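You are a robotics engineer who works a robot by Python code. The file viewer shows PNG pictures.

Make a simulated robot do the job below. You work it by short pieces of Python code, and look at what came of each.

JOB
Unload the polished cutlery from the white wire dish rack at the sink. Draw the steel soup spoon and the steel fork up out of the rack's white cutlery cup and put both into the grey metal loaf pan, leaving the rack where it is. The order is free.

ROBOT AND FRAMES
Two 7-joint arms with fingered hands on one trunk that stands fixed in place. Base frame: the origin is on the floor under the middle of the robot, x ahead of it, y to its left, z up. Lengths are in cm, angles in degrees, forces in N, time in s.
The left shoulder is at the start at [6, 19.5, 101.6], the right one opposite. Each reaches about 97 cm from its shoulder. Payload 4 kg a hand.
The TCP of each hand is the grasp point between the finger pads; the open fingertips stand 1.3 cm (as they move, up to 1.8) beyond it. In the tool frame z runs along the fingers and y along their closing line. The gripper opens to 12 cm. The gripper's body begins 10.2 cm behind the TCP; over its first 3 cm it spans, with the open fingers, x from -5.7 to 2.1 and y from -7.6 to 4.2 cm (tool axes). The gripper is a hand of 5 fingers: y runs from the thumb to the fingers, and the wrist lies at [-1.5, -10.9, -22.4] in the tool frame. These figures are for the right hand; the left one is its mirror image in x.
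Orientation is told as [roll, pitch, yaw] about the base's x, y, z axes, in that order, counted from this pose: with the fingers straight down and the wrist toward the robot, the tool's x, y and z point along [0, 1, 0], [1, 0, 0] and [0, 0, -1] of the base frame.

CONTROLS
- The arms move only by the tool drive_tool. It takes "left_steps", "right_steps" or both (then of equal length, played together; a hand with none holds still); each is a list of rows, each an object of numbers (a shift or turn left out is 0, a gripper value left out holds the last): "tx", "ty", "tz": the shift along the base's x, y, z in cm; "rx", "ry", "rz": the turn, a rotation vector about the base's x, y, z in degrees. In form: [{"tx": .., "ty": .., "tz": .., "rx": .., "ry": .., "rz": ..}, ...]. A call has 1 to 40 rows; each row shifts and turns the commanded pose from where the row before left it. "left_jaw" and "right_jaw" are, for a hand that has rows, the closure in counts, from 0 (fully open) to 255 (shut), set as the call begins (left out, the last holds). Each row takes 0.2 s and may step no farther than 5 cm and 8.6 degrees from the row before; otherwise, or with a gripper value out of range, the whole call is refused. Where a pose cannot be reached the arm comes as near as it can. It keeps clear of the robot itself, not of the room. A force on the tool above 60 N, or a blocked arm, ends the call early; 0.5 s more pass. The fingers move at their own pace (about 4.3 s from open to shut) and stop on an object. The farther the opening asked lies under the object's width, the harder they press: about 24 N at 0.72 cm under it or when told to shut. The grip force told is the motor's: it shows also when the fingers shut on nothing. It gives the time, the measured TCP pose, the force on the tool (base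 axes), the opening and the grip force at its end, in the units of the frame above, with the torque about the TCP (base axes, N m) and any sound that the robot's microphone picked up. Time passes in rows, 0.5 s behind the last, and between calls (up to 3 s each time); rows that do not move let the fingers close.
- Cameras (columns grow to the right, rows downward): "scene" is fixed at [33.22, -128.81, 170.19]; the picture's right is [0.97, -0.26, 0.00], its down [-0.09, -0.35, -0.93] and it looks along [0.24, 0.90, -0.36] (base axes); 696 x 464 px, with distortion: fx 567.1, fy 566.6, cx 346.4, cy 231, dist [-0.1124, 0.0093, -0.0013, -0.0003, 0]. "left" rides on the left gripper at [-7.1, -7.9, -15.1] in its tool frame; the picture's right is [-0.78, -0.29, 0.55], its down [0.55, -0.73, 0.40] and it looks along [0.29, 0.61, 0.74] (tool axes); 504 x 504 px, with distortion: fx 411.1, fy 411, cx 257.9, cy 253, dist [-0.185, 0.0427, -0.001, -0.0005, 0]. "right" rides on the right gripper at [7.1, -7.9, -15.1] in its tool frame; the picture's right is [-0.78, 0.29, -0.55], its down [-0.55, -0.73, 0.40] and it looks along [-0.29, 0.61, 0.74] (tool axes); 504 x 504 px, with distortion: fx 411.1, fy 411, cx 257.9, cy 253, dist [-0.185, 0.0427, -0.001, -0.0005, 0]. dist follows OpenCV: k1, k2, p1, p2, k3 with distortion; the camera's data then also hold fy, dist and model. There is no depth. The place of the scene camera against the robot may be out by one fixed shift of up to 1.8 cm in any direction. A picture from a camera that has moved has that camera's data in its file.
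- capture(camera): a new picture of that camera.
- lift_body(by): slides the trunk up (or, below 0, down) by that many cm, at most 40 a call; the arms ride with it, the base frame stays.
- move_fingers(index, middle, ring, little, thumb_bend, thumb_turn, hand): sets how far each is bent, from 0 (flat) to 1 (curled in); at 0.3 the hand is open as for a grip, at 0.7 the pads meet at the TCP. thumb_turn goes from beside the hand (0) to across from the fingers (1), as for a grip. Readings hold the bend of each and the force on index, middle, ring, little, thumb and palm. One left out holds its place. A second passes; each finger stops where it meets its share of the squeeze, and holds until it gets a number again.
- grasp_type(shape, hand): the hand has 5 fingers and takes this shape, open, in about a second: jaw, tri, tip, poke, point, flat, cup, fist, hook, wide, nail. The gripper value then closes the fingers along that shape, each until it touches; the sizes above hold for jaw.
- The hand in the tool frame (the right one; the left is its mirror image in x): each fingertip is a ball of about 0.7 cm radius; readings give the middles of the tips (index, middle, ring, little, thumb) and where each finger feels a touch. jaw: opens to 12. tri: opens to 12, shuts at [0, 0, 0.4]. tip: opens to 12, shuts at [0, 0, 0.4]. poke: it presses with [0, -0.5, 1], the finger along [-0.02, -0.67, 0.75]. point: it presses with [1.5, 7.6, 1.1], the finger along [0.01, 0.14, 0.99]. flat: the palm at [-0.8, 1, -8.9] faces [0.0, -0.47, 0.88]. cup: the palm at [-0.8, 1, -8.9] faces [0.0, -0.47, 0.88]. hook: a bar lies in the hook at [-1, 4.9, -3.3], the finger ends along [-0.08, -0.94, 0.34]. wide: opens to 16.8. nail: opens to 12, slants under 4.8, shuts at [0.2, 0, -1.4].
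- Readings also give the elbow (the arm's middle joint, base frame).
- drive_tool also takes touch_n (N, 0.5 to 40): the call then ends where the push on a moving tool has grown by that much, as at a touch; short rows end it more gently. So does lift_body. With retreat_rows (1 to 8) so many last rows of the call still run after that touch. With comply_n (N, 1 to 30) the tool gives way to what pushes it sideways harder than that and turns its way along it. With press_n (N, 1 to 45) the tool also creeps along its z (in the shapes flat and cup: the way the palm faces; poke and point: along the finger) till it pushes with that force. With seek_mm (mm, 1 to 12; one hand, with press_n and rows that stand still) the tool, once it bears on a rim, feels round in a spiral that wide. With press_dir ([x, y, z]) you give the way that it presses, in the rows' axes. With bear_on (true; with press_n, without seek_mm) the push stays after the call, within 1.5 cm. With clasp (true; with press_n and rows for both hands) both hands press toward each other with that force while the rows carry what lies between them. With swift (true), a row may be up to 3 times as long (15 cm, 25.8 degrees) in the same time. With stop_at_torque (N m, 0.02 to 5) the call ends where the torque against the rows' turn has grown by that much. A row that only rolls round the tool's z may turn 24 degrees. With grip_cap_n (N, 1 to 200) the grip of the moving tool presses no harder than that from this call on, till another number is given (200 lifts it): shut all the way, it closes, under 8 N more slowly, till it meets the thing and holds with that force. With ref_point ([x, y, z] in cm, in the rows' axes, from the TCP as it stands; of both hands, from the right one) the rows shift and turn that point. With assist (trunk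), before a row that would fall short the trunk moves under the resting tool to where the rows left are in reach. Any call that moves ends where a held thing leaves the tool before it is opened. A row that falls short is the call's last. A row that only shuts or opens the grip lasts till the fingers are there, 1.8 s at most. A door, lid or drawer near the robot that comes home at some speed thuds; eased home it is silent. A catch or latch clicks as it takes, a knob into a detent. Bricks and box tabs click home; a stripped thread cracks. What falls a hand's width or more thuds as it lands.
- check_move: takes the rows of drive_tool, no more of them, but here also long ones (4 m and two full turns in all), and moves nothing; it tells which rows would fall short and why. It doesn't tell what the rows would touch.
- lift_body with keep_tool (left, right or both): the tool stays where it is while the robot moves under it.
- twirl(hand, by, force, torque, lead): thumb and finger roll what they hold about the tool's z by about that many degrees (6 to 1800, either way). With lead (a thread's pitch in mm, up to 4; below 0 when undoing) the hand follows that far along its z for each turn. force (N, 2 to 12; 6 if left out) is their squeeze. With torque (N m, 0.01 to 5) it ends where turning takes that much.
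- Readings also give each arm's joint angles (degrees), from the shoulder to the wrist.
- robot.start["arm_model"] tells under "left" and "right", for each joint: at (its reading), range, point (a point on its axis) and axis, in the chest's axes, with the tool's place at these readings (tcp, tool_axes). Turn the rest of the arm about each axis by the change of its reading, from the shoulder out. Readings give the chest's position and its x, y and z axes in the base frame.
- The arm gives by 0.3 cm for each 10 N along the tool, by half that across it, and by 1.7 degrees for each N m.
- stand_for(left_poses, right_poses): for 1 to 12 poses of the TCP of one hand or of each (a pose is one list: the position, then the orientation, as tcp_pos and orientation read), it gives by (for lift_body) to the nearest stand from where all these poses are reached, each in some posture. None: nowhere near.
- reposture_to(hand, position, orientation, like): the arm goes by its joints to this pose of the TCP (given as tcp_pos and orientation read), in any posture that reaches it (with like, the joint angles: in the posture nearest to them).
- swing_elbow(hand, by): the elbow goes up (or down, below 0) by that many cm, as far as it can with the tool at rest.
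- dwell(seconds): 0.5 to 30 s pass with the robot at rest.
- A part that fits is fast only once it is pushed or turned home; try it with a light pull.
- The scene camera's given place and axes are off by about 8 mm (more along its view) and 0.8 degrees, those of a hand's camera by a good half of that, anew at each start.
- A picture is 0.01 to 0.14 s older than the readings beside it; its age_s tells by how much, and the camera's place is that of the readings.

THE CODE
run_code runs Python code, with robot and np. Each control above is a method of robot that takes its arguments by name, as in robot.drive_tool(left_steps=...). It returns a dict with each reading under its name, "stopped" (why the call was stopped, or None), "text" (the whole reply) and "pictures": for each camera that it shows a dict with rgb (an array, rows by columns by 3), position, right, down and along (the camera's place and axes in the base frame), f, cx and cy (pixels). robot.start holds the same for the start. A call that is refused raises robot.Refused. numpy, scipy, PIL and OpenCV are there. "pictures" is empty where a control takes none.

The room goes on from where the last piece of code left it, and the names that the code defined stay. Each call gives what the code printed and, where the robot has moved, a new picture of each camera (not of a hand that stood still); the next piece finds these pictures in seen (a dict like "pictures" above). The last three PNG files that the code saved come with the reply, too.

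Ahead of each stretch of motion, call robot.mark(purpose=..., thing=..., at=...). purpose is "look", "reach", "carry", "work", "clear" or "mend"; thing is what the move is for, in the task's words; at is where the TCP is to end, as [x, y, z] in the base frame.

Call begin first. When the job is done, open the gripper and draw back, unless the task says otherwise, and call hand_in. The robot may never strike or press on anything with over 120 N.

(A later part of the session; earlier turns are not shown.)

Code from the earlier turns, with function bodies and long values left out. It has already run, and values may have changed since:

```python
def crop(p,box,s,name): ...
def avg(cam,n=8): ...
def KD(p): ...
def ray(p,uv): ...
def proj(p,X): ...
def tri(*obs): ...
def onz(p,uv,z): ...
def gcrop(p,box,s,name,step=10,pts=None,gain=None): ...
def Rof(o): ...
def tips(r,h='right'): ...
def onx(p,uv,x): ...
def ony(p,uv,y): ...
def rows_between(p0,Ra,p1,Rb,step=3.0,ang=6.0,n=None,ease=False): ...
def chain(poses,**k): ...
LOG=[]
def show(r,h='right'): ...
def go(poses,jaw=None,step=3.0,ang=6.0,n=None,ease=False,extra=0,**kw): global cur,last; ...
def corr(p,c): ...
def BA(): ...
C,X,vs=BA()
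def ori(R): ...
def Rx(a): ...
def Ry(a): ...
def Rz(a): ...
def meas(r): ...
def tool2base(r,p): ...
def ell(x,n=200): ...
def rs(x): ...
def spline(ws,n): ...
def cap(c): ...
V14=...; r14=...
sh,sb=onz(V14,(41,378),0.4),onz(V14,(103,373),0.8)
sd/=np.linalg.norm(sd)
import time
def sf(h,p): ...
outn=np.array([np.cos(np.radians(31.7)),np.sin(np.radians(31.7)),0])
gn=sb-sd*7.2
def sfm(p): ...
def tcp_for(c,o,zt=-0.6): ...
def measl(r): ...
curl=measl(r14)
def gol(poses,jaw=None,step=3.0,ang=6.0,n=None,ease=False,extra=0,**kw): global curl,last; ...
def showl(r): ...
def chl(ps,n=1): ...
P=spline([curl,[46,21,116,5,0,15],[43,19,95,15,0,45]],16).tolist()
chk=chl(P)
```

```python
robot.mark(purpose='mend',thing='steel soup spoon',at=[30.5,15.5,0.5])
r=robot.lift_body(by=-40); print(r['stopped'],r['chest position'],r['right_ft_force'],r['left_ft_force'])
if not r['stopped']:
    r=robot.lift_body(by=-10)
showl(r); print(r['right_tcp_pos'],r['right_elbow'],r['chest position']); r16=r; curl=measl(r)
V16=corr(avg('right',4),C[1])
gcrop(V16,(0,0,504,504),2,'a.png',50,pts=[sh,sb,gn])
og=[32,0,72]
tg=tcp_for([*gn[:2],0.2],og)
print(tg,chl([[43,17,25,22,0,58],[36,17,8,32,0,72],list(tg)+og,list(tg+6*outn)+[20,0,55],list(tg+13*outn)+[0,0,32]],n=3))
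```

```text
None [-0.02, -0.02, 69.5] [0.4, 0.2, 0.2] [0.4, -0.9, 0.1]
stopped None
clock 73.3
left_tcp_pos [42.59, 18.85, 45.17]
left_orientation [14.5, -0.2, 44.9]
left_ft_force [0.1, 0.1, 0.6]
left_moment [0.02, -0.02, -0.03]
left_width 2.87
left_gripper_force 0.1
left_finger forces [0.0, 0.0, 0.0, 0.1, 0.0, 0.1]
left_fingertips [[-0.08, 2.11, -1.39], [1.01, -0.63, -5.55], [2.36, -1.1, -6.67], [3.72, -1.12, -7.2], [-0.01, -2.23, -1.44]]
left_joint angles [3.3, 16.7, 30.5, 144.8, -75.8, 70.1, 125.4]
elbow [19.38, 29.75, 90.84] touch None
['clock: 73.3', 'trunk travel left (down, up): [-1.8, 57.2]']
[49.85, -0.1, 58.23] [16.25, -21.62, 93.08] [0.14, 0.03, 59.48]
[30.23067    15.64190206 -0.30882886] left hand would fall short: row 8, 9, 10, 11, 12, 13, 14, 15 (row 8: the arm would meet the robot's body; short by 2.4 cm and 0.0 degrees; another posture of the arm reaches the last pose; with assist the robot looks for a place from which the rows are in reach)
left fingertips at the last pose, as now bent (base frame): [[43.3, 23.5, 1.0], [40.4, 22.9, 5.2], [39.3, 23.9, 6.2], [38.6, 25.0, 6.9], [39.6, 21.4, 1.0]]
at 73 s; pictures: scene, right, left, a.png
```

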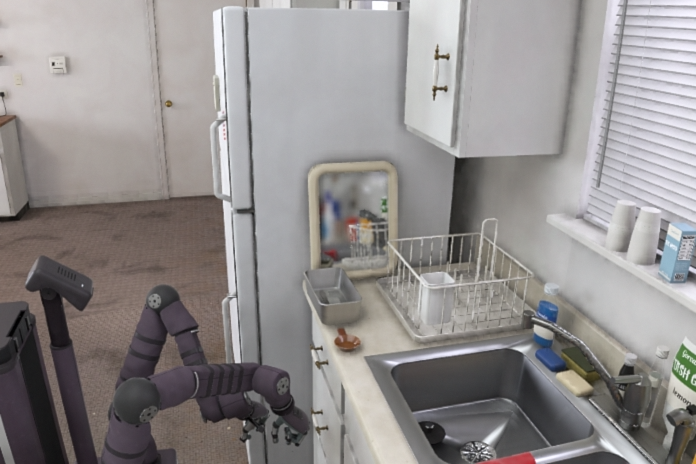

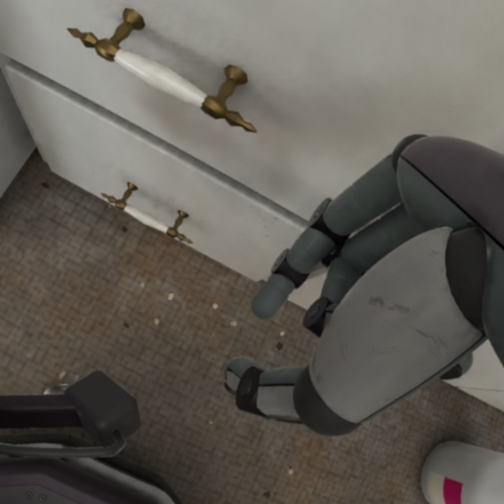

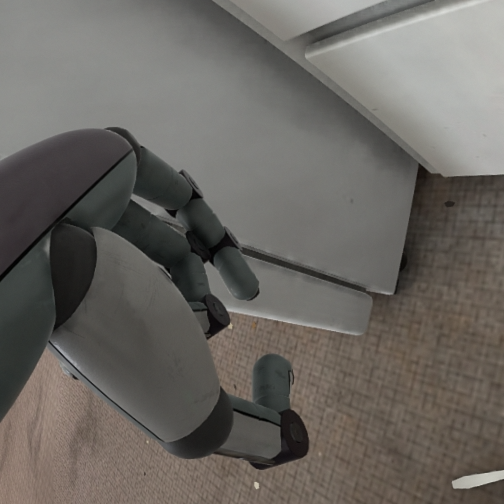

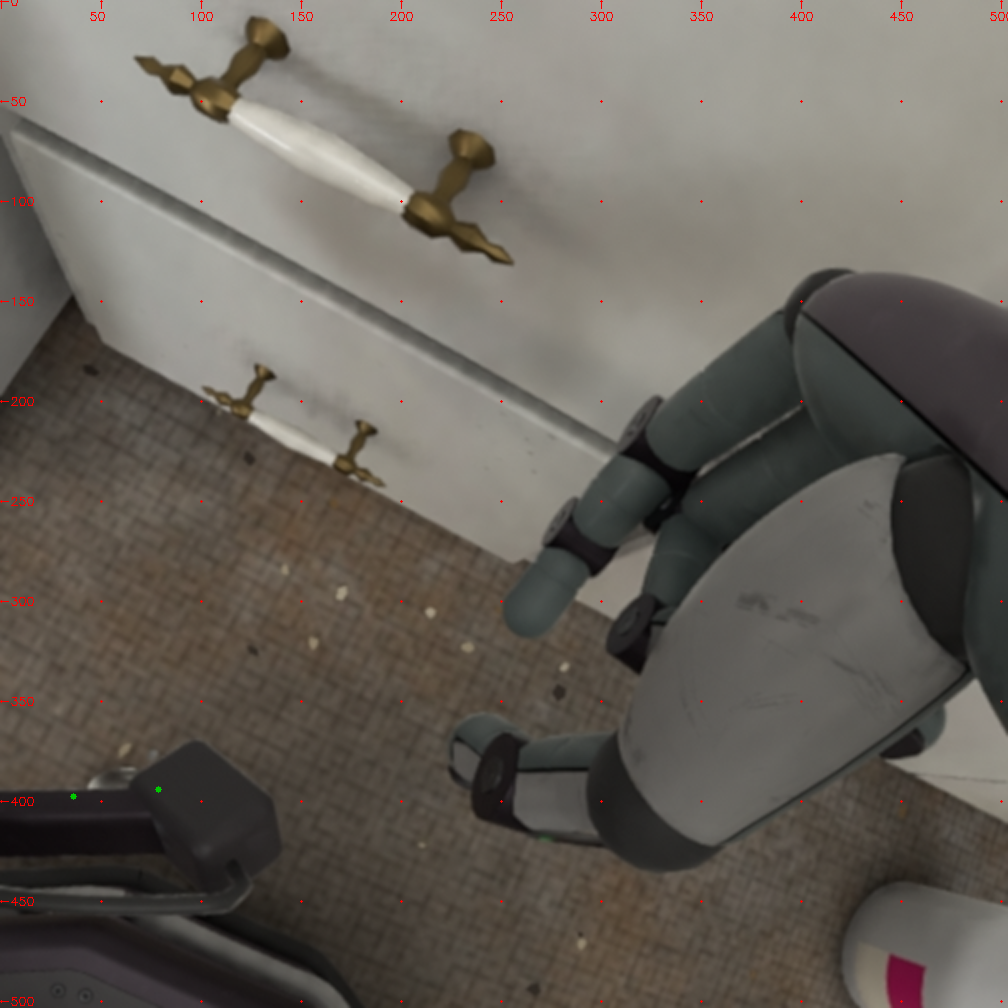

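```python
import re
def short(t):
    l=t.split('\n')[0]
    if l.startswith('every'):return 'OK'
    m=re.search(r'\(row (\d+): (.*?); short by ([\d.]+) cm and ([\d.]+)',l)
    return (m.group(1)+':'+m.group(2)[-12:]+':'+m.group(3)) if m else l
def test(o,c):
    tg=tcp_for([c[0],c[1],0.2],o)
    mid=[(15+o[0])/2,o[1]/2,(45+o[2])/2]
    ps=[[44,17,28]+mid,list(tg+outn*8+[0,0,10])+list(o)]
    rows=chain([curl]+ps,n=3)
    tail=[ps[-1]]+[list(tg+outn*d)+list(o) for d in (6,4,3,2,1,0,-1,-2)]
    return short(robot.check_move(left_steps=rows+chain(tail,n=1))['text'])
t0=time.time()
print('rows 7..14 = d 6,4,3,2,1,0,-1,-2')
for o in [(32,0,72),(42,0,72),(32,0,92),(42,0,92),(32,0,112),(42,0,122),(30,15,72),(20,25,55),(0,35,32),(0,45,32),(-30,0,-28),(-40,0,-28),(-30,15,-8)]:
    print(o,test(o,gn),round(time.time()-t0))
```

```text
rows 7..14 = d 6,4,3,2,1,0,-1,-2
(32, 0, 72) 9:robot's body:1.1 1
(42, 0, 72) 12:robot's body:0.8 2
(32, 0, 92) 14:robot's body:0.9 3
(42, 0, 92) OK 3
(32, 0, 112) 14:robot's body:1.2 4
(42, 0, 122) 14:robot's body:0.5 6
(30, 15, 72) 11:robot's body:0.7 7
(20, 25, 55) 10:robot's body:0.7 8
(0, 35, 32) 12:robot's body:0.9 9
(0, 45, 32) 13:robot's body:1.2 10
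(-30, 0, -28) 12:robot's body:0.9 11
(-40, 0, -28) OK 12
(-30, 15, -8) 10:robot's body:0.6 12
at 73 s; pictures: scene
```

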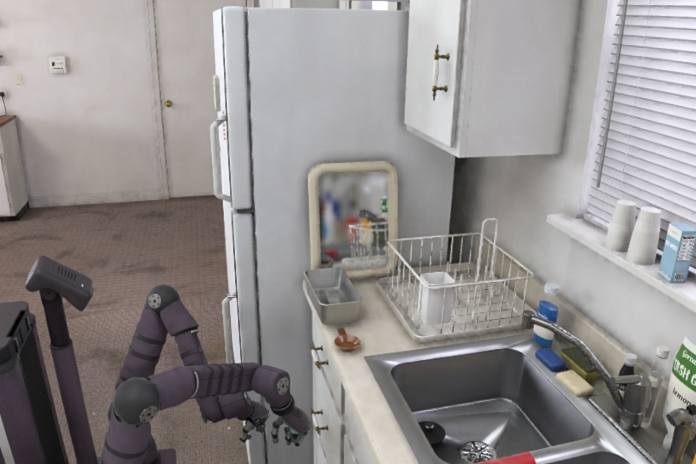

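```python
gc=sb-sd*8.3
for o in [(36,0,84),(38,0,80),(34,0,88)]:print(o,test(o,gc))
og=[36,0,84]
def tcp_ball(c,o,zt=-1.4): return np.array(c,float)-zt*Rof(o)[:,2]
hv=tcp_ball([*(gc+outn*2)[:2],5.0],og)
P=spline([curl,[43,18,28,24,0,64],[38,18.5,12,34,0,81],list(hv)+og],22).tolist()
chk=chl(P);print(chk)
if chk.startswith('every'):
    robot.mark(purpose='mend',thing='steel soup spoon',at=[float(a) for a in tcp_ball([*gc[:2],0.7],og)])
    r=gol(P,n=1,jaw=185); showl(r); r17=r
    L17=corr(avg('left',4),C[2]);V17=corr(avg('right',4),C[1])
    gcrop(L17,(0,0,504,504),2,'a.png',50,pts=np.vstack([sh,sb,gc,tips(r,'left')[[0,4]]]))
    gcrop(V17,(0,300,200,504),4,'b.png',20,pts=np.vstack([sh,sb,gc,tips(r,'left')[[0,4]]]))
```

```text
(36, 0, 84) 13:robot's body:0.9
(38, 0, 80) 13:robot's body:1.3
(34, 0, 88) 13:robot's body:0.5
every row is in reach
left fingertips at the last pose, as now bent (base frame): [[32.1, 19.7, 4.8], [33.4, 16.7, 8.8], [32.8, 16.4, 10.5], [32.2, 16.4, 11.8], [31.5, 15.4, 4.9]]
stopped None
clock 79.0
left_tcp_pos [30.89, 17.68, 3.87]
left_orientation [36.4, 0.2, 83.9]
left_ft_force [0.1, 0.6, 0.6]
left_moment [0.01, 0.01, -0.02]
left_width 3.25
left_gripper_force 0.0
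left_finger forces [0.1, 0.0, 0.0, 0.0, 0.0, 0.0]
left_fingertips [[-0.05, 2.34, -1.33], [1.01, -0.63, -5.55], [2.36, -1.1, -6.67], [3.72, -1.12, -7.2], [-0.05, -2.47, -1.4]]
left_joint angles [6.7, 88.7, 8.7, 106.8, -75.8, 71.3, 159.2]
elbow [41.15, 21.74, 55.52] touch None
['clock: 79.0', "left joints allow a turn about the tool's z of: [30.0, -90.0]", 'trunk travel left (down, up): [-1.8, 57.2]']
at 79 s; pictures: scene, left, a.png, b.png
```

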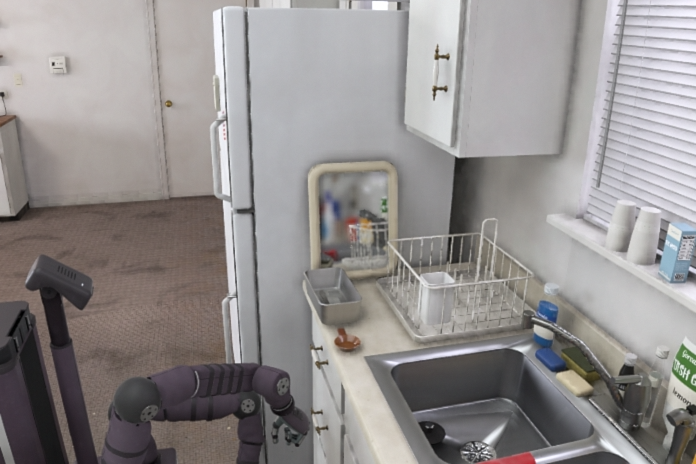

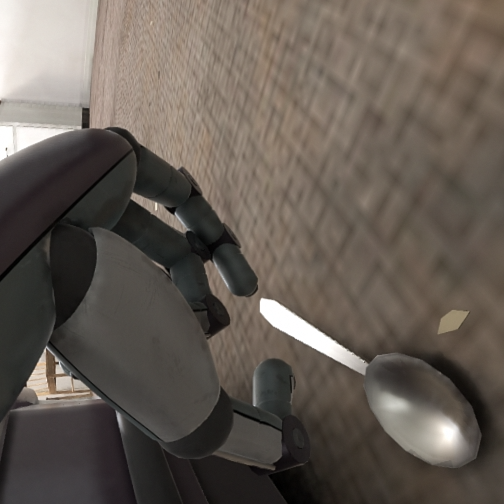

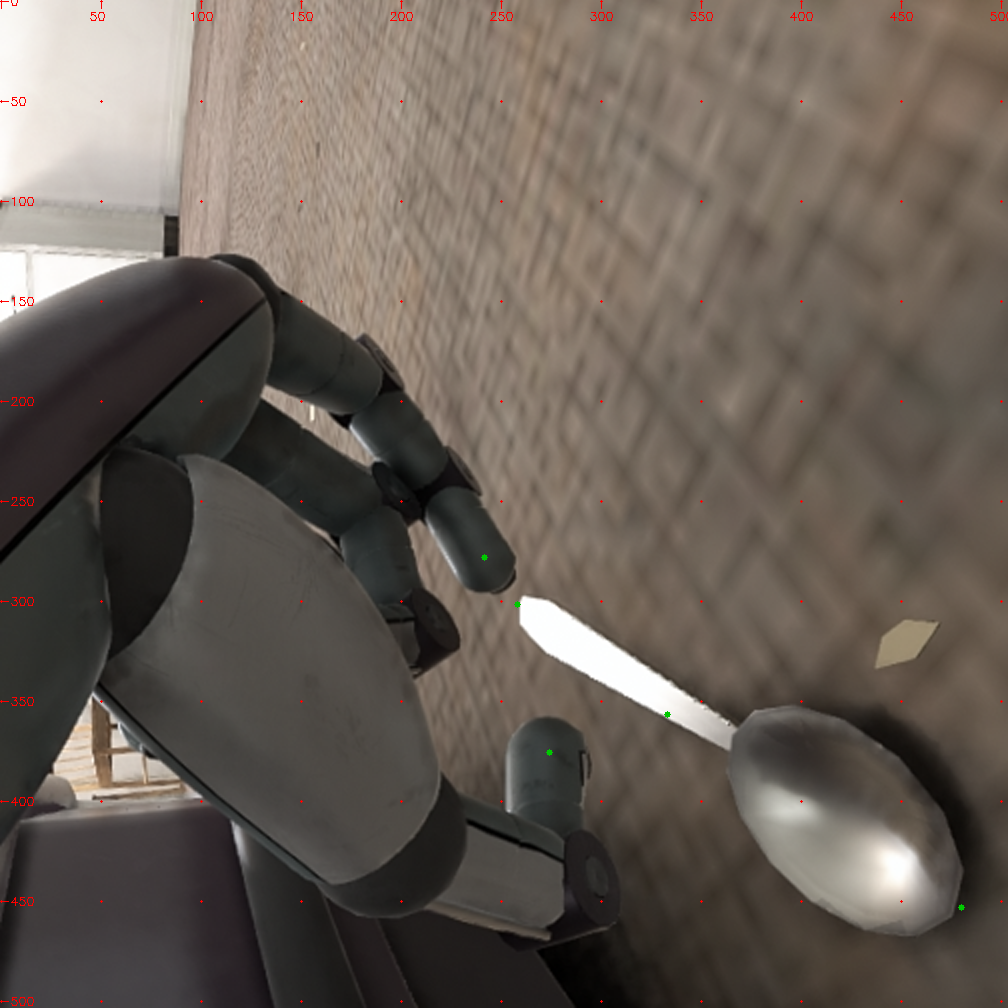

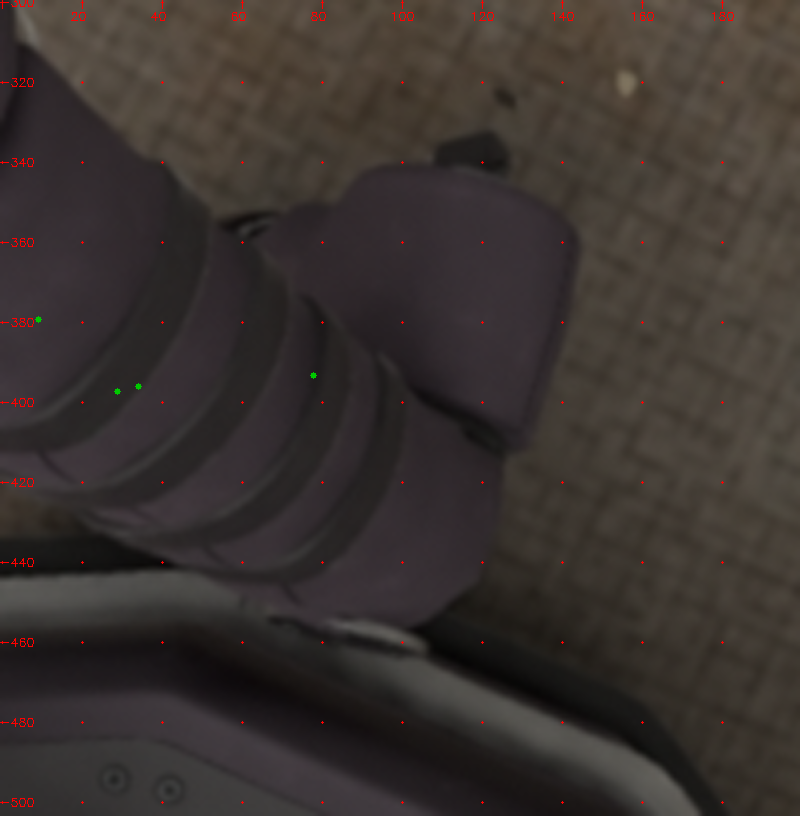

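```python
gcrop(L17,(230,270,504,490),4,'a.png',20)
for z in (0.2,0.6,1.0):
    print(z,[onz(L17,uv,z)[:2].tolist() for uv in [(259.5,303),(300,329),(335,350.5),(365,368)]])
for z in (0.2,1.1):
    print('bowl',z,[onz(L17,uv,z)[:2].tolist() for uv in [(367,366),(474,458),(440,373),(393,437)]])
L16=corr(r16['pictures']['left'],C[2]) if 'left' in r16['pictures'] else None
print('crumb',onz(L17,(453,321),0),onz(V16,(62,374),0),onz(V14,(93,361),0),tri((L17,(453,321)),(V16,(62,374)),(V14,(93,361))))
```

```text
0.2 [[24.78, 24.53], [27.68, 19.94], [29.54, 17.06], [30.84, 15.12]]
0.6 [[25.44, 23.97], [28.24, 19.53], [30.04, 16.76], [31.29, 14.88]]
1.0 [[26.1, 23.41], [28.8, 19.13], [30.53, 16.45], [31.74, 14.64]]
bowl 0.2 [[31.02, 15.11], [33.45, 9.49], [34.25, 12.5], [30.25, 11.99]]
bowl 1.1 [[32.02, 14.57], [34.27, 9.38], [35.01, 12.16], [31.31, 11.69]]
crumb [35.92 13.53  0.  ] [35.93 13.62  0.  ] [36.01 13.59  0.  ] (array([3.596e+01, 1.358e+01, 3.000e-02]), [0.06, 0.05, 0.06])
at 79 s; pictures: a.png
```

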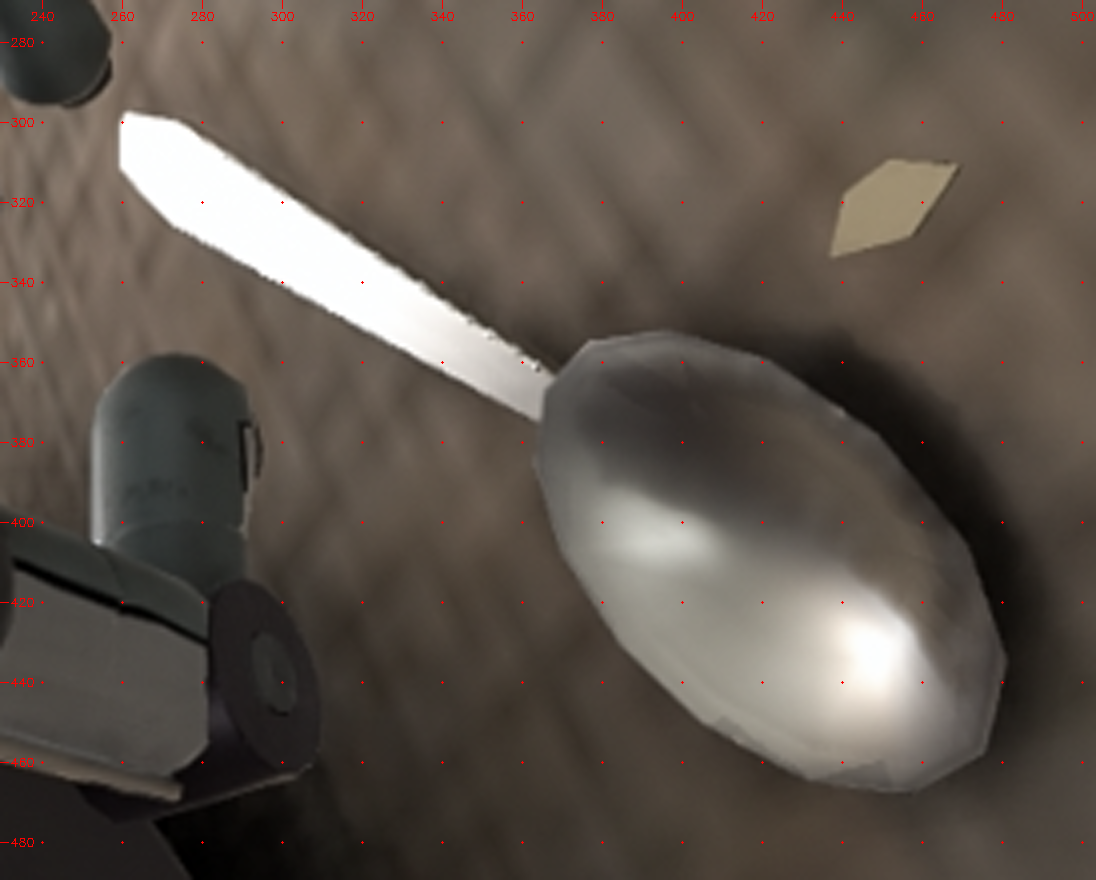

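```python
og=[38,0,80]
gc=sb-sd*9.4+outn*0.15
def ballposes(ws,n): return [list(tcp_ball(w[:3],w[3:]))+list(w[3:]) for w in spline(ws,n)]
curl=measl(r17)
a=list(tcp_ball([*gc[:2],2.2],og))+og; b=list(tcp_ball([*gc[:2],0.7],og))+og
for end in [[46,16,0.7,0,0,40],[48,16,0.7,0,0,40],[48,16,0.7,0,0,25],[50,16,0.7,0,0,32],[50,16,0.7,0,0,10],[47,16,0.7,0,0,60]]:
    D=ballposes([[*gc[:2],0.7]+og,[(gc[0]+end[0])/2,17.5,0.7,26,0,72],end],16)
    print(end,short(chl([a,b]+D)))
r=gol([a],jaw=174,step=1.0); showl(r)
L18=cap('left')
gcrop(L18,(170,220,504,490),3,'a.png',20,pts=np.vstack([sh,sb,tips(r,'left')[[0,4]],tips(r,'left')[[0,4]]*[1,1,0]+[0,0,.27]]))
t=tips(r,'left')[[0,4]];print('along',(sb-t)@sd,'perp',(t-sb)@outn,t[:,2])
```

```text
[46, 16, 0.7, 0, 0, 40] 1:robot's body:1.5
[48, 16, 0.7, 0, 0, 40] 1:robot's body:1.5
[48, 16, 0.7, 0, 0, 25] 1:robot's body:1.5
[50, 16, 0.7, 0, 0, 32] 1:robot's body:1.5
[50, 16, 0.7, 0, 0, 10] 1:robot's body:1.5
[47, 16, 0.7, 0, 0, 60] 1:robot's body:1.5
stopped None
clock 79.9
left_tcp_pos [29.5, 17.56, 2.29]
left_orientation [37.3, 0.0, 81.8]
left_ft_force [0.2, 0.0, -0.2]
left_moment [0.02, -0.03, 0.03]
left_width 3.83
left_gripper_force 0.0
left_finger forces [0.0, 0.1, 0.0, 0.0, 0.0, 0.1]
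left_fingertips [[-0.1, 2.67, -1.27], [1.01, -0.63, -5.55], [2.36, -1.1, -6.67], [3.72, -1.12, -7.2], [-0.04, -2.73, -1.31]]
left_joint angles [6.6, 91.6, 7.9, 106.1, -77.7, 71.4, 159.5]
elbow [41.08, 21.3, 54.0] touch None
['clock: 79.9', "left hand out of reach, approached as far as the arm can: row 3 (row 3: the arm would meet the robot's body; short by 0.6 cm and 1.0 degrees)", "left joints allow a turn about the tool's z of: [0.0, -90.0]", 'trunk travel left (down, up): [-1.8, 57.2]']
along [10.96054614  6.83493678] perp [ 2.5405405  -0.94130735] [3.23965248 3.30783072]
at 80 s; pictures: scene, left, a.png
```

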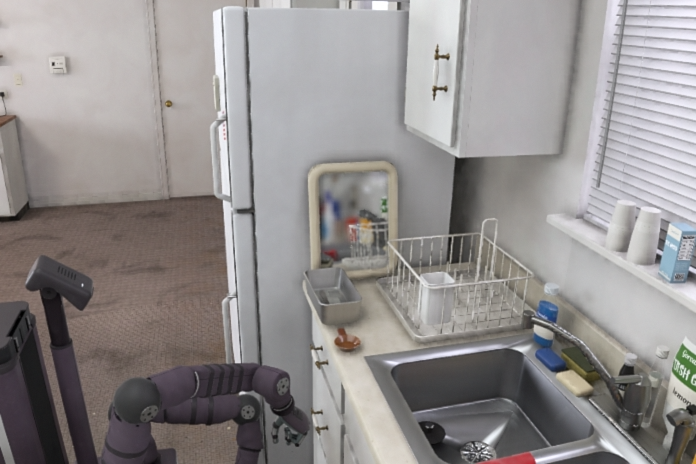

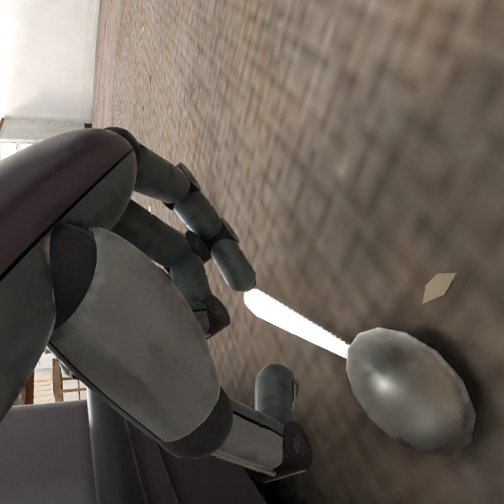

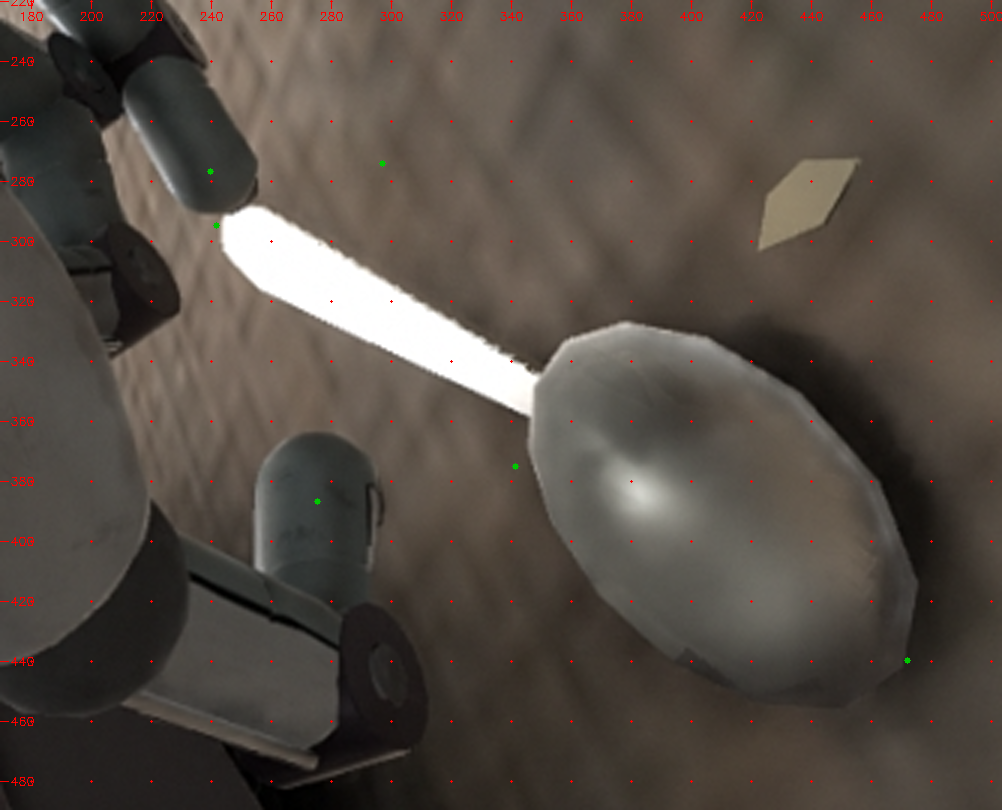

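```python
r18=last
print(robot.check_move(left_steps=[{'tx':0.0}])['text']);print(tips(r18,'left').round(1))
curl=measl(r18)
for o in [[42,0,85],[40,0,88],[38,0,92],[44,0,84],[42,0,90],[42,4,86]]:
    yv=Rof(o)[:,1]
    th=sb-sd*7.4-outn*1.45
    c=th+2.7*yv
    a=list(tcp_ball([*c[:2],2.2],o,-1.3))+o; b=list(tcp_ball([*c[:2],0.5],o,-1.3))+o; b2=list(np.array(b[:3])-outn*0.8)+o
    print(o,short(chl([a,b,b2],n=2)),'index perp',((th+5.4*yv-sb)@outn).round(2))
```

```text
every row is in reach
left fingertips at the last pose, as now bent (base frame): [[30.8, 20.1, 3.1], [32.2, 16.6, 7.1], [31.5, 16.2, 8.8], [30.9, 16.3, 10.2], [30.1, 14.8, 3.3]]
[[30.7 20.1  3.2]
 [31.9 16.6  7.3]
 [31.5 16.2  9. ]
 [30.7 16.3 10.3]
 [29.9 14.7  3.3]]
[42, 0, 85] 2:robot's body:0.4 index perp 1.77
[40, 0, 88] OK index perp 1.54
[38, 0, 92] OK index perp 1.22
[44, 0, 84] 2:robot's body:0.4 index perp 1.85
[42, 0, 90] OK index perp 1.38
[42, 4, 86] OK index perp 1.69
at 80 s; pictures: scene
```

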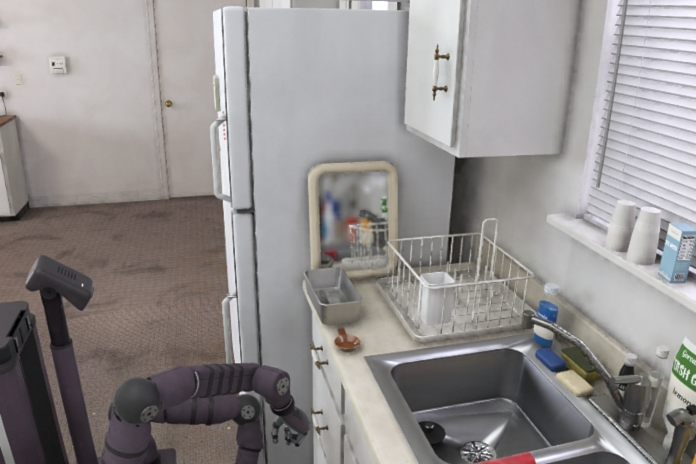

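```python
og=[40,0,88]
yv=Rof(og)[:,1];th=sb-sd*7.4-outn*1.38;gc=th+2.7*yv
a=list(tcp_ball([*gc[:2],2.2],og,-1.3))+og; b=list(tcp_ball([*gc[:2],0.55],og,-1.3))+og
r=gol([a,b],step=0.5,ang=3,touch_n=2.5); showl(r); r19=r; curl=measl(r)
t=tips(r,'left')[[0,4]];print('along',(sb-t)@sd,'perp',(t-sb)@outn,t[:,2])
L19=cap('left')
gcrop(L19,(150,200,450,490),3,'a.png',20,pts=np.vstack([sh,sb,t]))
c0=t.mean(0)
for end in [[46,16,0.7,0,0,40],[48,16,0.7,0,0,40],[48,16,0.7,0,0,25],[50,16,0.7,0,0,32],[50,16,0.7,0,0,10],[47,16,0.7,0,0,60],[49,16,0.7,0,0,60]]:
    D=ballposes([list(c0)+og,[(gc[0]+end[0])/2,17.5,0.7,26,0,76],end],16)
    print(end,short(chl(D)))
```

```text
stopped stopped in row 7 (left hand): the force on the tool changed by as much as was asked; the commanded pose now lies on the row's line, as far along as the tool got
clock 82.0
left_tcp_pos [28.74, 17.83, -0.2]
left_orientation [40.1, -0.1, 87.7]
left_ft_force [-0.9, -0.8, 0.5]
left_moment [-0.03, 0.01, -0.01]
left_width 3.82
left_gripper_force 0.0
left_finger forces [0.4, 0.0, 0.1, 0.1, 0.7, 0.0]
left_fingertips [[-0.01, 2.69, -1.33], [1.01, -0.63, -5.55], [2.36, -1.1, -6.67], [3.72, -1.12, -7.2], [-0.04, -2.73, -1.31]]
left_joint angles [9.2, 95.2, 7.9, 99.6, -73.4, 71.3, 156.5]
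elbow [40.42, 21.99, 51.27] touch [[-0.41, 2.22, -0.53], None, None, None, [-0.47, -2.32, -0.74]]
['clock: 82.0', "left joints allow a turn about the tool's z of: [10.0, -80.0]", 'trunk travel left (down, up): [-1.9, 57.1]', "stopped in row 7 (left hand): the force on the tool changed by as much as was asked; the commanded pose now lies on the row's line, as far along as the tool got"]
along [11.83167242  7.3344671 ] perp [ 1.89149566 -1.13094707] [0.81559762 0.77151586]
[46, 16, 0.7, 0, 0, 40] OK
[48, 16, 0.7, 0, 0, 40] OK
[48, 16, 0.7, 0, 0, 25] OK
[50, 16, 0.7, 0, 0, 32] OK
[50, 16, 0.7, 0, 0, 10] 16:he shoulder):0.3
[47, 16, 0.7, 0, 0, 60] OK
[49, 16, 0.7, 0, 0, 60] OK
at 82 s; pictures: scene, left, a.png
```

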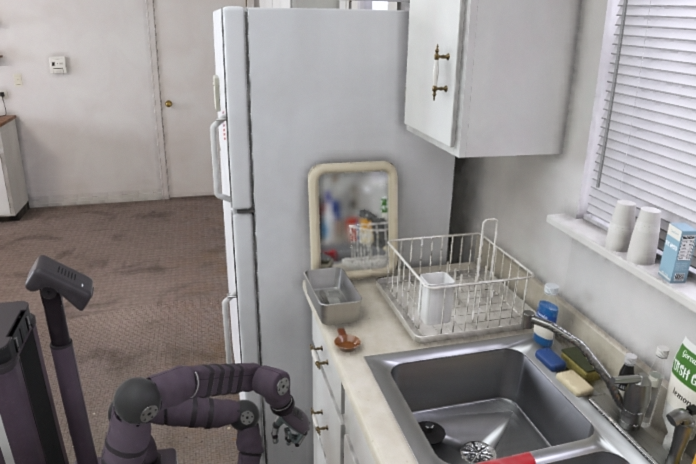

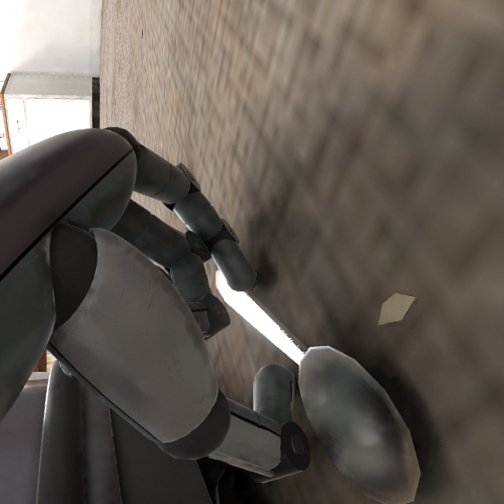

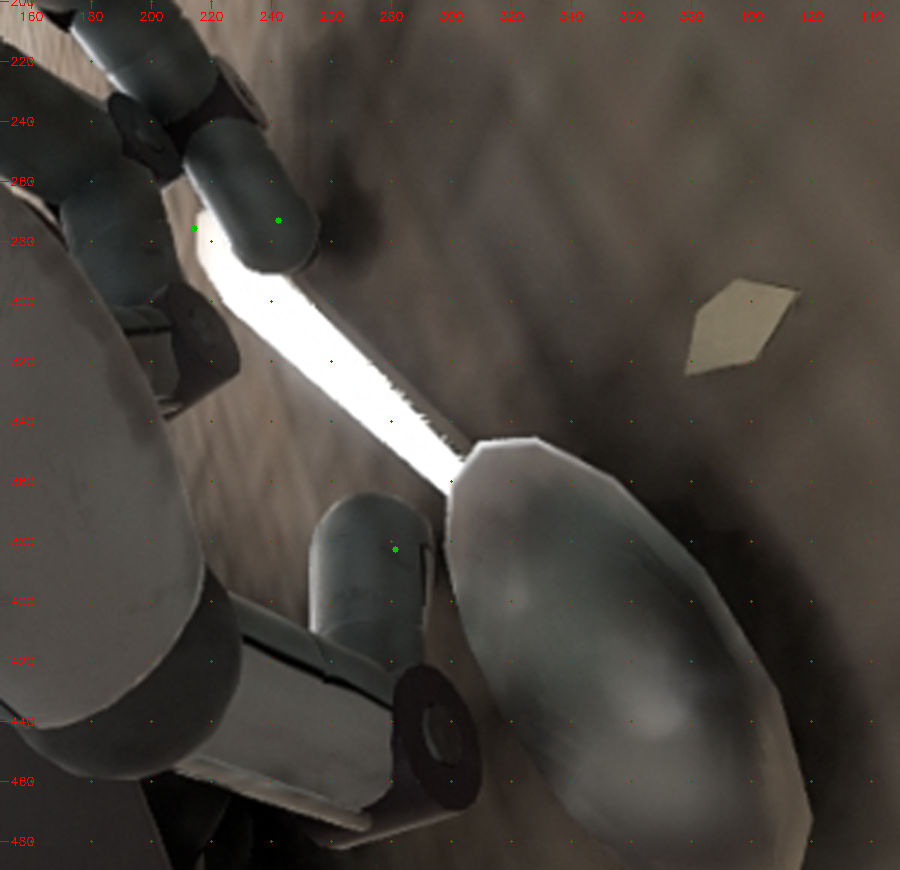

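```python
robot.mark(purpose='mend',thing='steel soup spoon',at=[46,17,-0.6])
W=[list(c0)+og,[33.5,19,0.8,34,0,84],[38,19.3,0.8,25,0,75]]
D=[list(tcp_ball(w[:3],w[3:],-1.32))+list(w[3:]) for w in spline(W,12)]
chk=short(chl(D));print(chk)
if chk=='OK':
    r=gol(D,n=1,press_n=2,press_dir=[0,0,-1]); showl(r); r20=r
    t=tips(r,'left')[[0,4]];print(t.round(2))
    L20=cap('left')
    gcrop(L20,(130,170,504,504),3,'a.png',20,pts=t)
```

```text
OK
stopped None
clock 85.0
left_tcp_pos [37.26, 19.48, -0.27]
left_orientation [25.1, 0.2, 75.4]
left_ft_force [-2.4, -0.1, 1.6]
left_moment [-0.09, -0.02, -0.02]
left_width 3.8
left_gripper_force 0.1
left_finger forces [0.2, 0.0, 0.0, 0.0, 2.3, 0.0]
left_fingertips [[-0.01, 2.69, -1.33], [1.01, -0.63, -5.55], [2.36, -1.1, -6.67], [3.72, -1.12, -7.2], [-0.14, -2.72, -1.39]]
left_joint angles [3.6, 90.6, 1.1, 103.5, -89.3, 63.1, 163.6]
elbow [41.18, 19.86, 55.25] touch [None, None, None, None, [-0.51, -3.15, -1.1]]
['clock: 85.0', "left joints allow a turn about the tool's z of: [360.0, -90.0]", 'trunk travel left (down, up): [-1.9, 57.1]']
[[38.49 21.94  0.92]
 [37.27 16.67  0.94]]
at 85 s; pictures: scene, left, a.png
```

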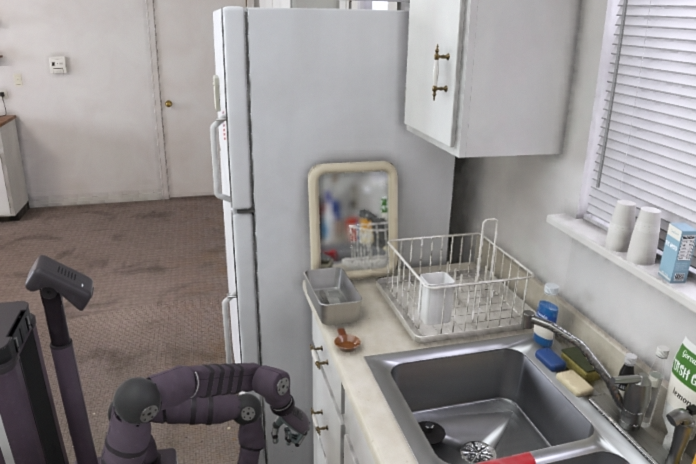

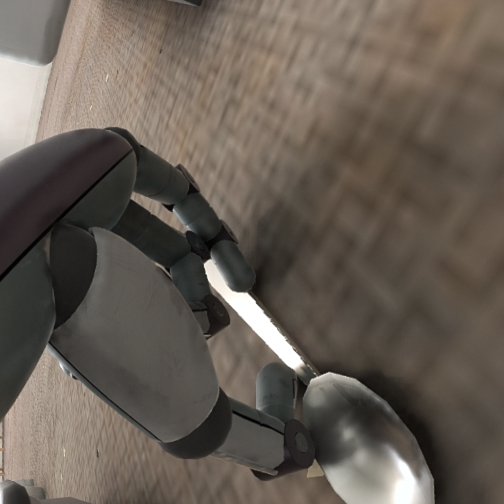

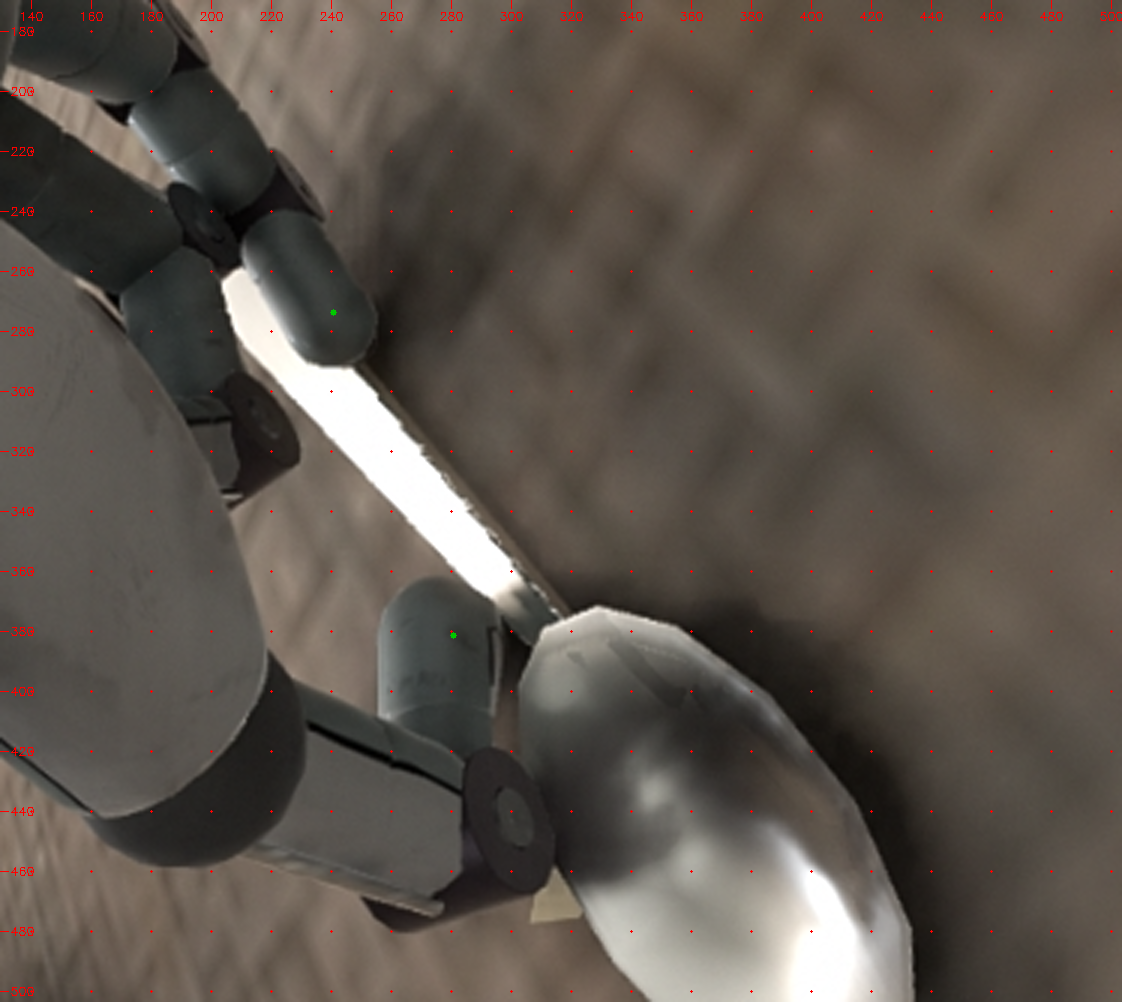

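```python
e1,e2=onz(L20,(206,261),0.27),onz(L20,(311,377),0.27);d=(e2-e1);print(e1,e2,np.linalg.norm(d),np.degrees(np.arctan2(d[1],d[0]))+90)
c0=t.mean(0)
W=[list(c0)+curl[3:],[42.5,19,0.9,13,0,60],[47.5,18.5,0.8,0,0,42]]
D=[list(tcp_ball(w[:3],w[3:],-1.35))+list(w[3:]) for w in spline(W,13)]
chk=short(chl(D));print(chk)
if chk=='OK':
    r=gol(D,n=1,press_n=2,press_dir=[0,0,-1]); showl(r); r21=r
    t=tips(r,'left')[[0,4]];print(t.round(2))
    L21=cap('left')
    gcrop(L21,(100,170,504,504),3,'a.png',20,pts=t)
```

```text
[36.21 26.41  0.27] [38.08 16.09  0.27] 10.4880551104578 10.270642954443232
OK
stopped None
clock 88.2
left_tcp_pos [47.68, 18.37, -0.62]
left_orientation [0.0, -0.4, 42.0]
left_ft_force [-0.9, -0.3, 3.1]
left_moment [-0.01, -0.05, 0.04]
left_width 3.8
left_gripper_force 0.0
left_finger forces [2.1, 0.1, 0.0, 0.0, 0.9, 0.0]
left_fingertips [[-0.01, 2.69, -1.33], [1.01, -0.63, -5.55], [2.36, -1.1, -6.67], [3.72, -1.12, -7.2], [0.13, -2.65, -1.41]]
left_joint angles [17.9, 87.0, -2.1, 108.5, -149.5, 64.4, 173.7]
elbow [39.64, 28.7, 54.07] touch [[-0.46, 2.2, -0.61], None, None, None, [0.34, -2.2, -0.6]]
['clock: 88.2', "left joints allow a turn about the tool's z of: [10.0, -60.0]", 'trunk travel left (down, up): [-1.9, 57.1]']
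[[49.68 20.16  0.73]
 [45.62 16.69  0.77]]
at 88 s; pictures: scene, left, a.png
```

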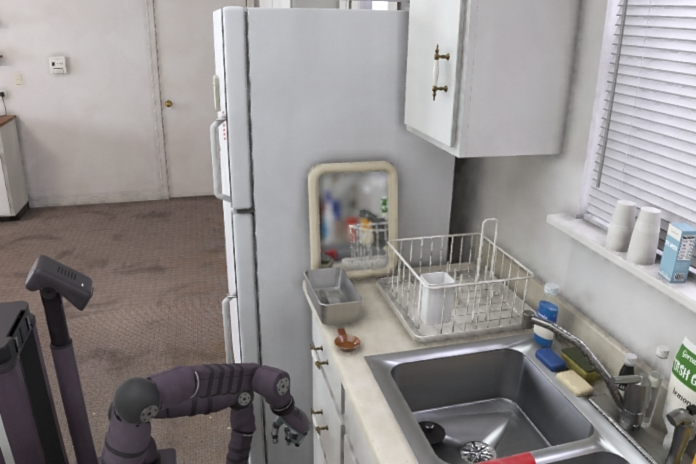

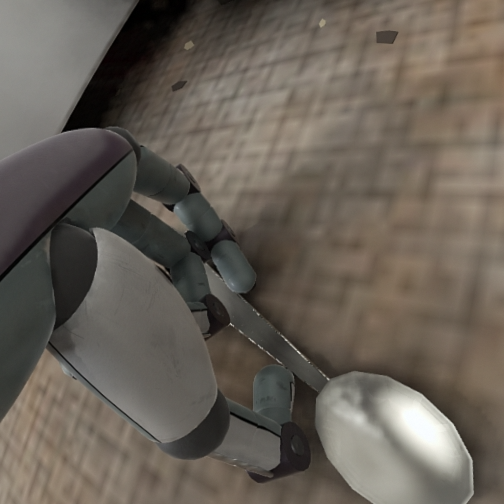

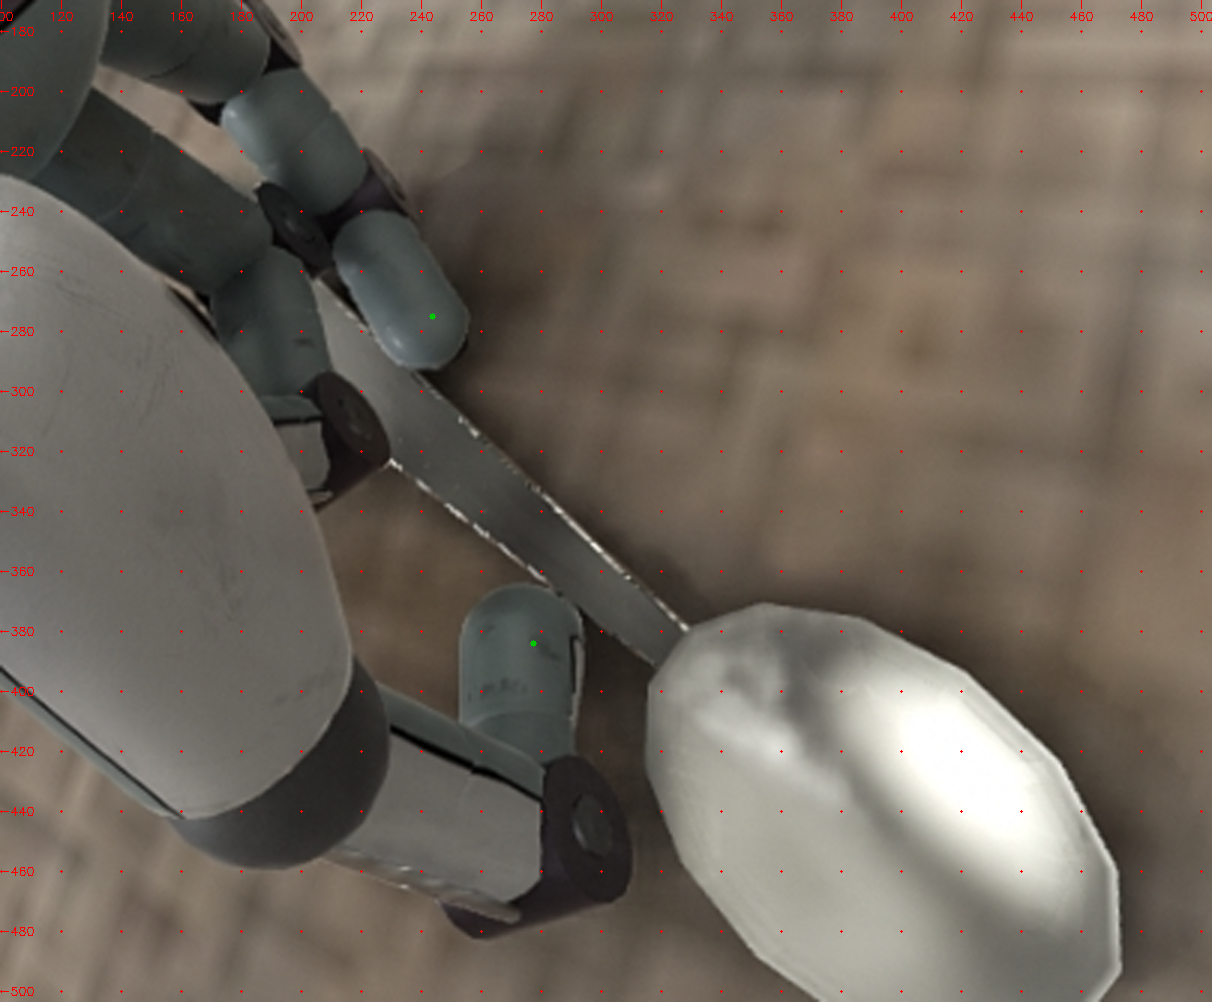

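```python
ea=np.array([onz(L21,uv,0.27) for uv in [(243,298),(283,335),(329,379)]]);eb=np.array([onz(L21,uv,0.27) for uv in [(230,323),(275,358),(317,391)]])
print(ea,eb)
da=(ea[2]-ea[0]);db=(eb[2]-eb[0]);d=da/np.linalg.norm(da)+db/np.linalg.norm(db);d/=np.linalg.norm(d)
yawn=np.degrees(np.arctan2(d[1],d[0]))+90;print(d,yawn)
rim=np.array([onz(L21,uv,1.1) for uv in [(329,380),(355,371),(387,376),(422,393),(452,423),(471,460),(473,490),(464,503),(374,503),(352,488),(327,456),(316,425),(316,398)]])
pn=(ea[2]+eb[2])/2
nn=np.array([-d[1],d[0],0])
print(np.c_[(rim-pn)@d,(rim-pn)@nn].round(2))
print('tips',np.c_[(t-pn)@d,(t-pn)@nn].round(2))
```

```text
[[48.73 20.13  0.27]
 [47.55 17.45  0.27]
 [46.38 14.92  0.27]] [[47.47 20.38  0.27]
 [46.56 17.48  0.27]
 [45.82 15.25  0.27]]
[-0.35924571 -0.93324301  0.        ] -21.053879517043498
[[ 0.46  0.41]
 [ 1.05  1.21]
 [ 2.07  1.72]
 [ 3.31  1.93]
 [ 4.56  1.72]
 [ 5.6   1.18]
 [ 6.14  0.55]
 [ 6.15  0.11]
 [ 4.14 -1.65]
 [ 3.33 -1.78]
 [ 2.03 -1.59]
 [ 1.06 -1.07]
 [ 0.46 -0.37]]
tips [[-6.02  1.52]
 [-1.32 -1.03]]
at 88 s; pictures: none, as the robot has not moved
```

```python
yv=Rof(curl[3:])[:,1]
tg=np.array(curl[:3])-1.25*yv*[1,1,0]
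robot.mark(purpose='mend',thing='steel soup spoon',at=[float(a) for a in tg])
r=gol(list(tg)+[0,0,42],n=4,jaw=226,extra=2,press_n=2,press_dir=[0,0,-1],grip_cap_n=8); showl(r); r22=r
t=tips(r,'left')[[0,4]];print(t.round(2))
L22=cap('left')
gcrop(L22,(150,200,504,480),3,'a.png',20,pts=t)
```

```text
stopped stopped in row 4 (left hand): the held thing left the tool; the commanded pose is now the measured one
clock 89.5
left_tcp_pos [46.99, 17.97, -0.6]
left_orientation [-0.5, 0.1, 42.0]
left_ft_force [-0.4, 0.1, 1.3]
left_moment [0.02, -0.02, -0.03]
left_width 1.41
left_gripper_force 8.1
left_finger forces [1.0, 0.1, 0.0, 0.0, 1.0, 0.0]
left_fingertips [[-0.19, 1.06, -1.61], [0.84, -0.68, -6.6], [2.42, -0.91, -7.33], [3.7, -0.98, -7.96], [-0.1, -1.26, -1.63]]
left_joint angles [18.9, 87.3, -1.3, 109.2, -150.2, 65.4, 173.5]
elbow [39.53, 29.37, 53.99] touch [[-0.07, 0.87, -1.04], None, None, None, [-0.58, -0.83, -0.92]]
['clock: 89.5', "left joints allow a turn about the tool's z of: [10.0, -60.0]", 'trunk travel left (down, up): [-1.9, 57.1]', 'stopped in row 4 (left hand): the held thing left the tool; the commanded pose is now the measured one']
[[47.9  18.55  1.01]
 [46.11 17.07  1.03]]
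at 90 s; pictures: scene, left, a.png
```

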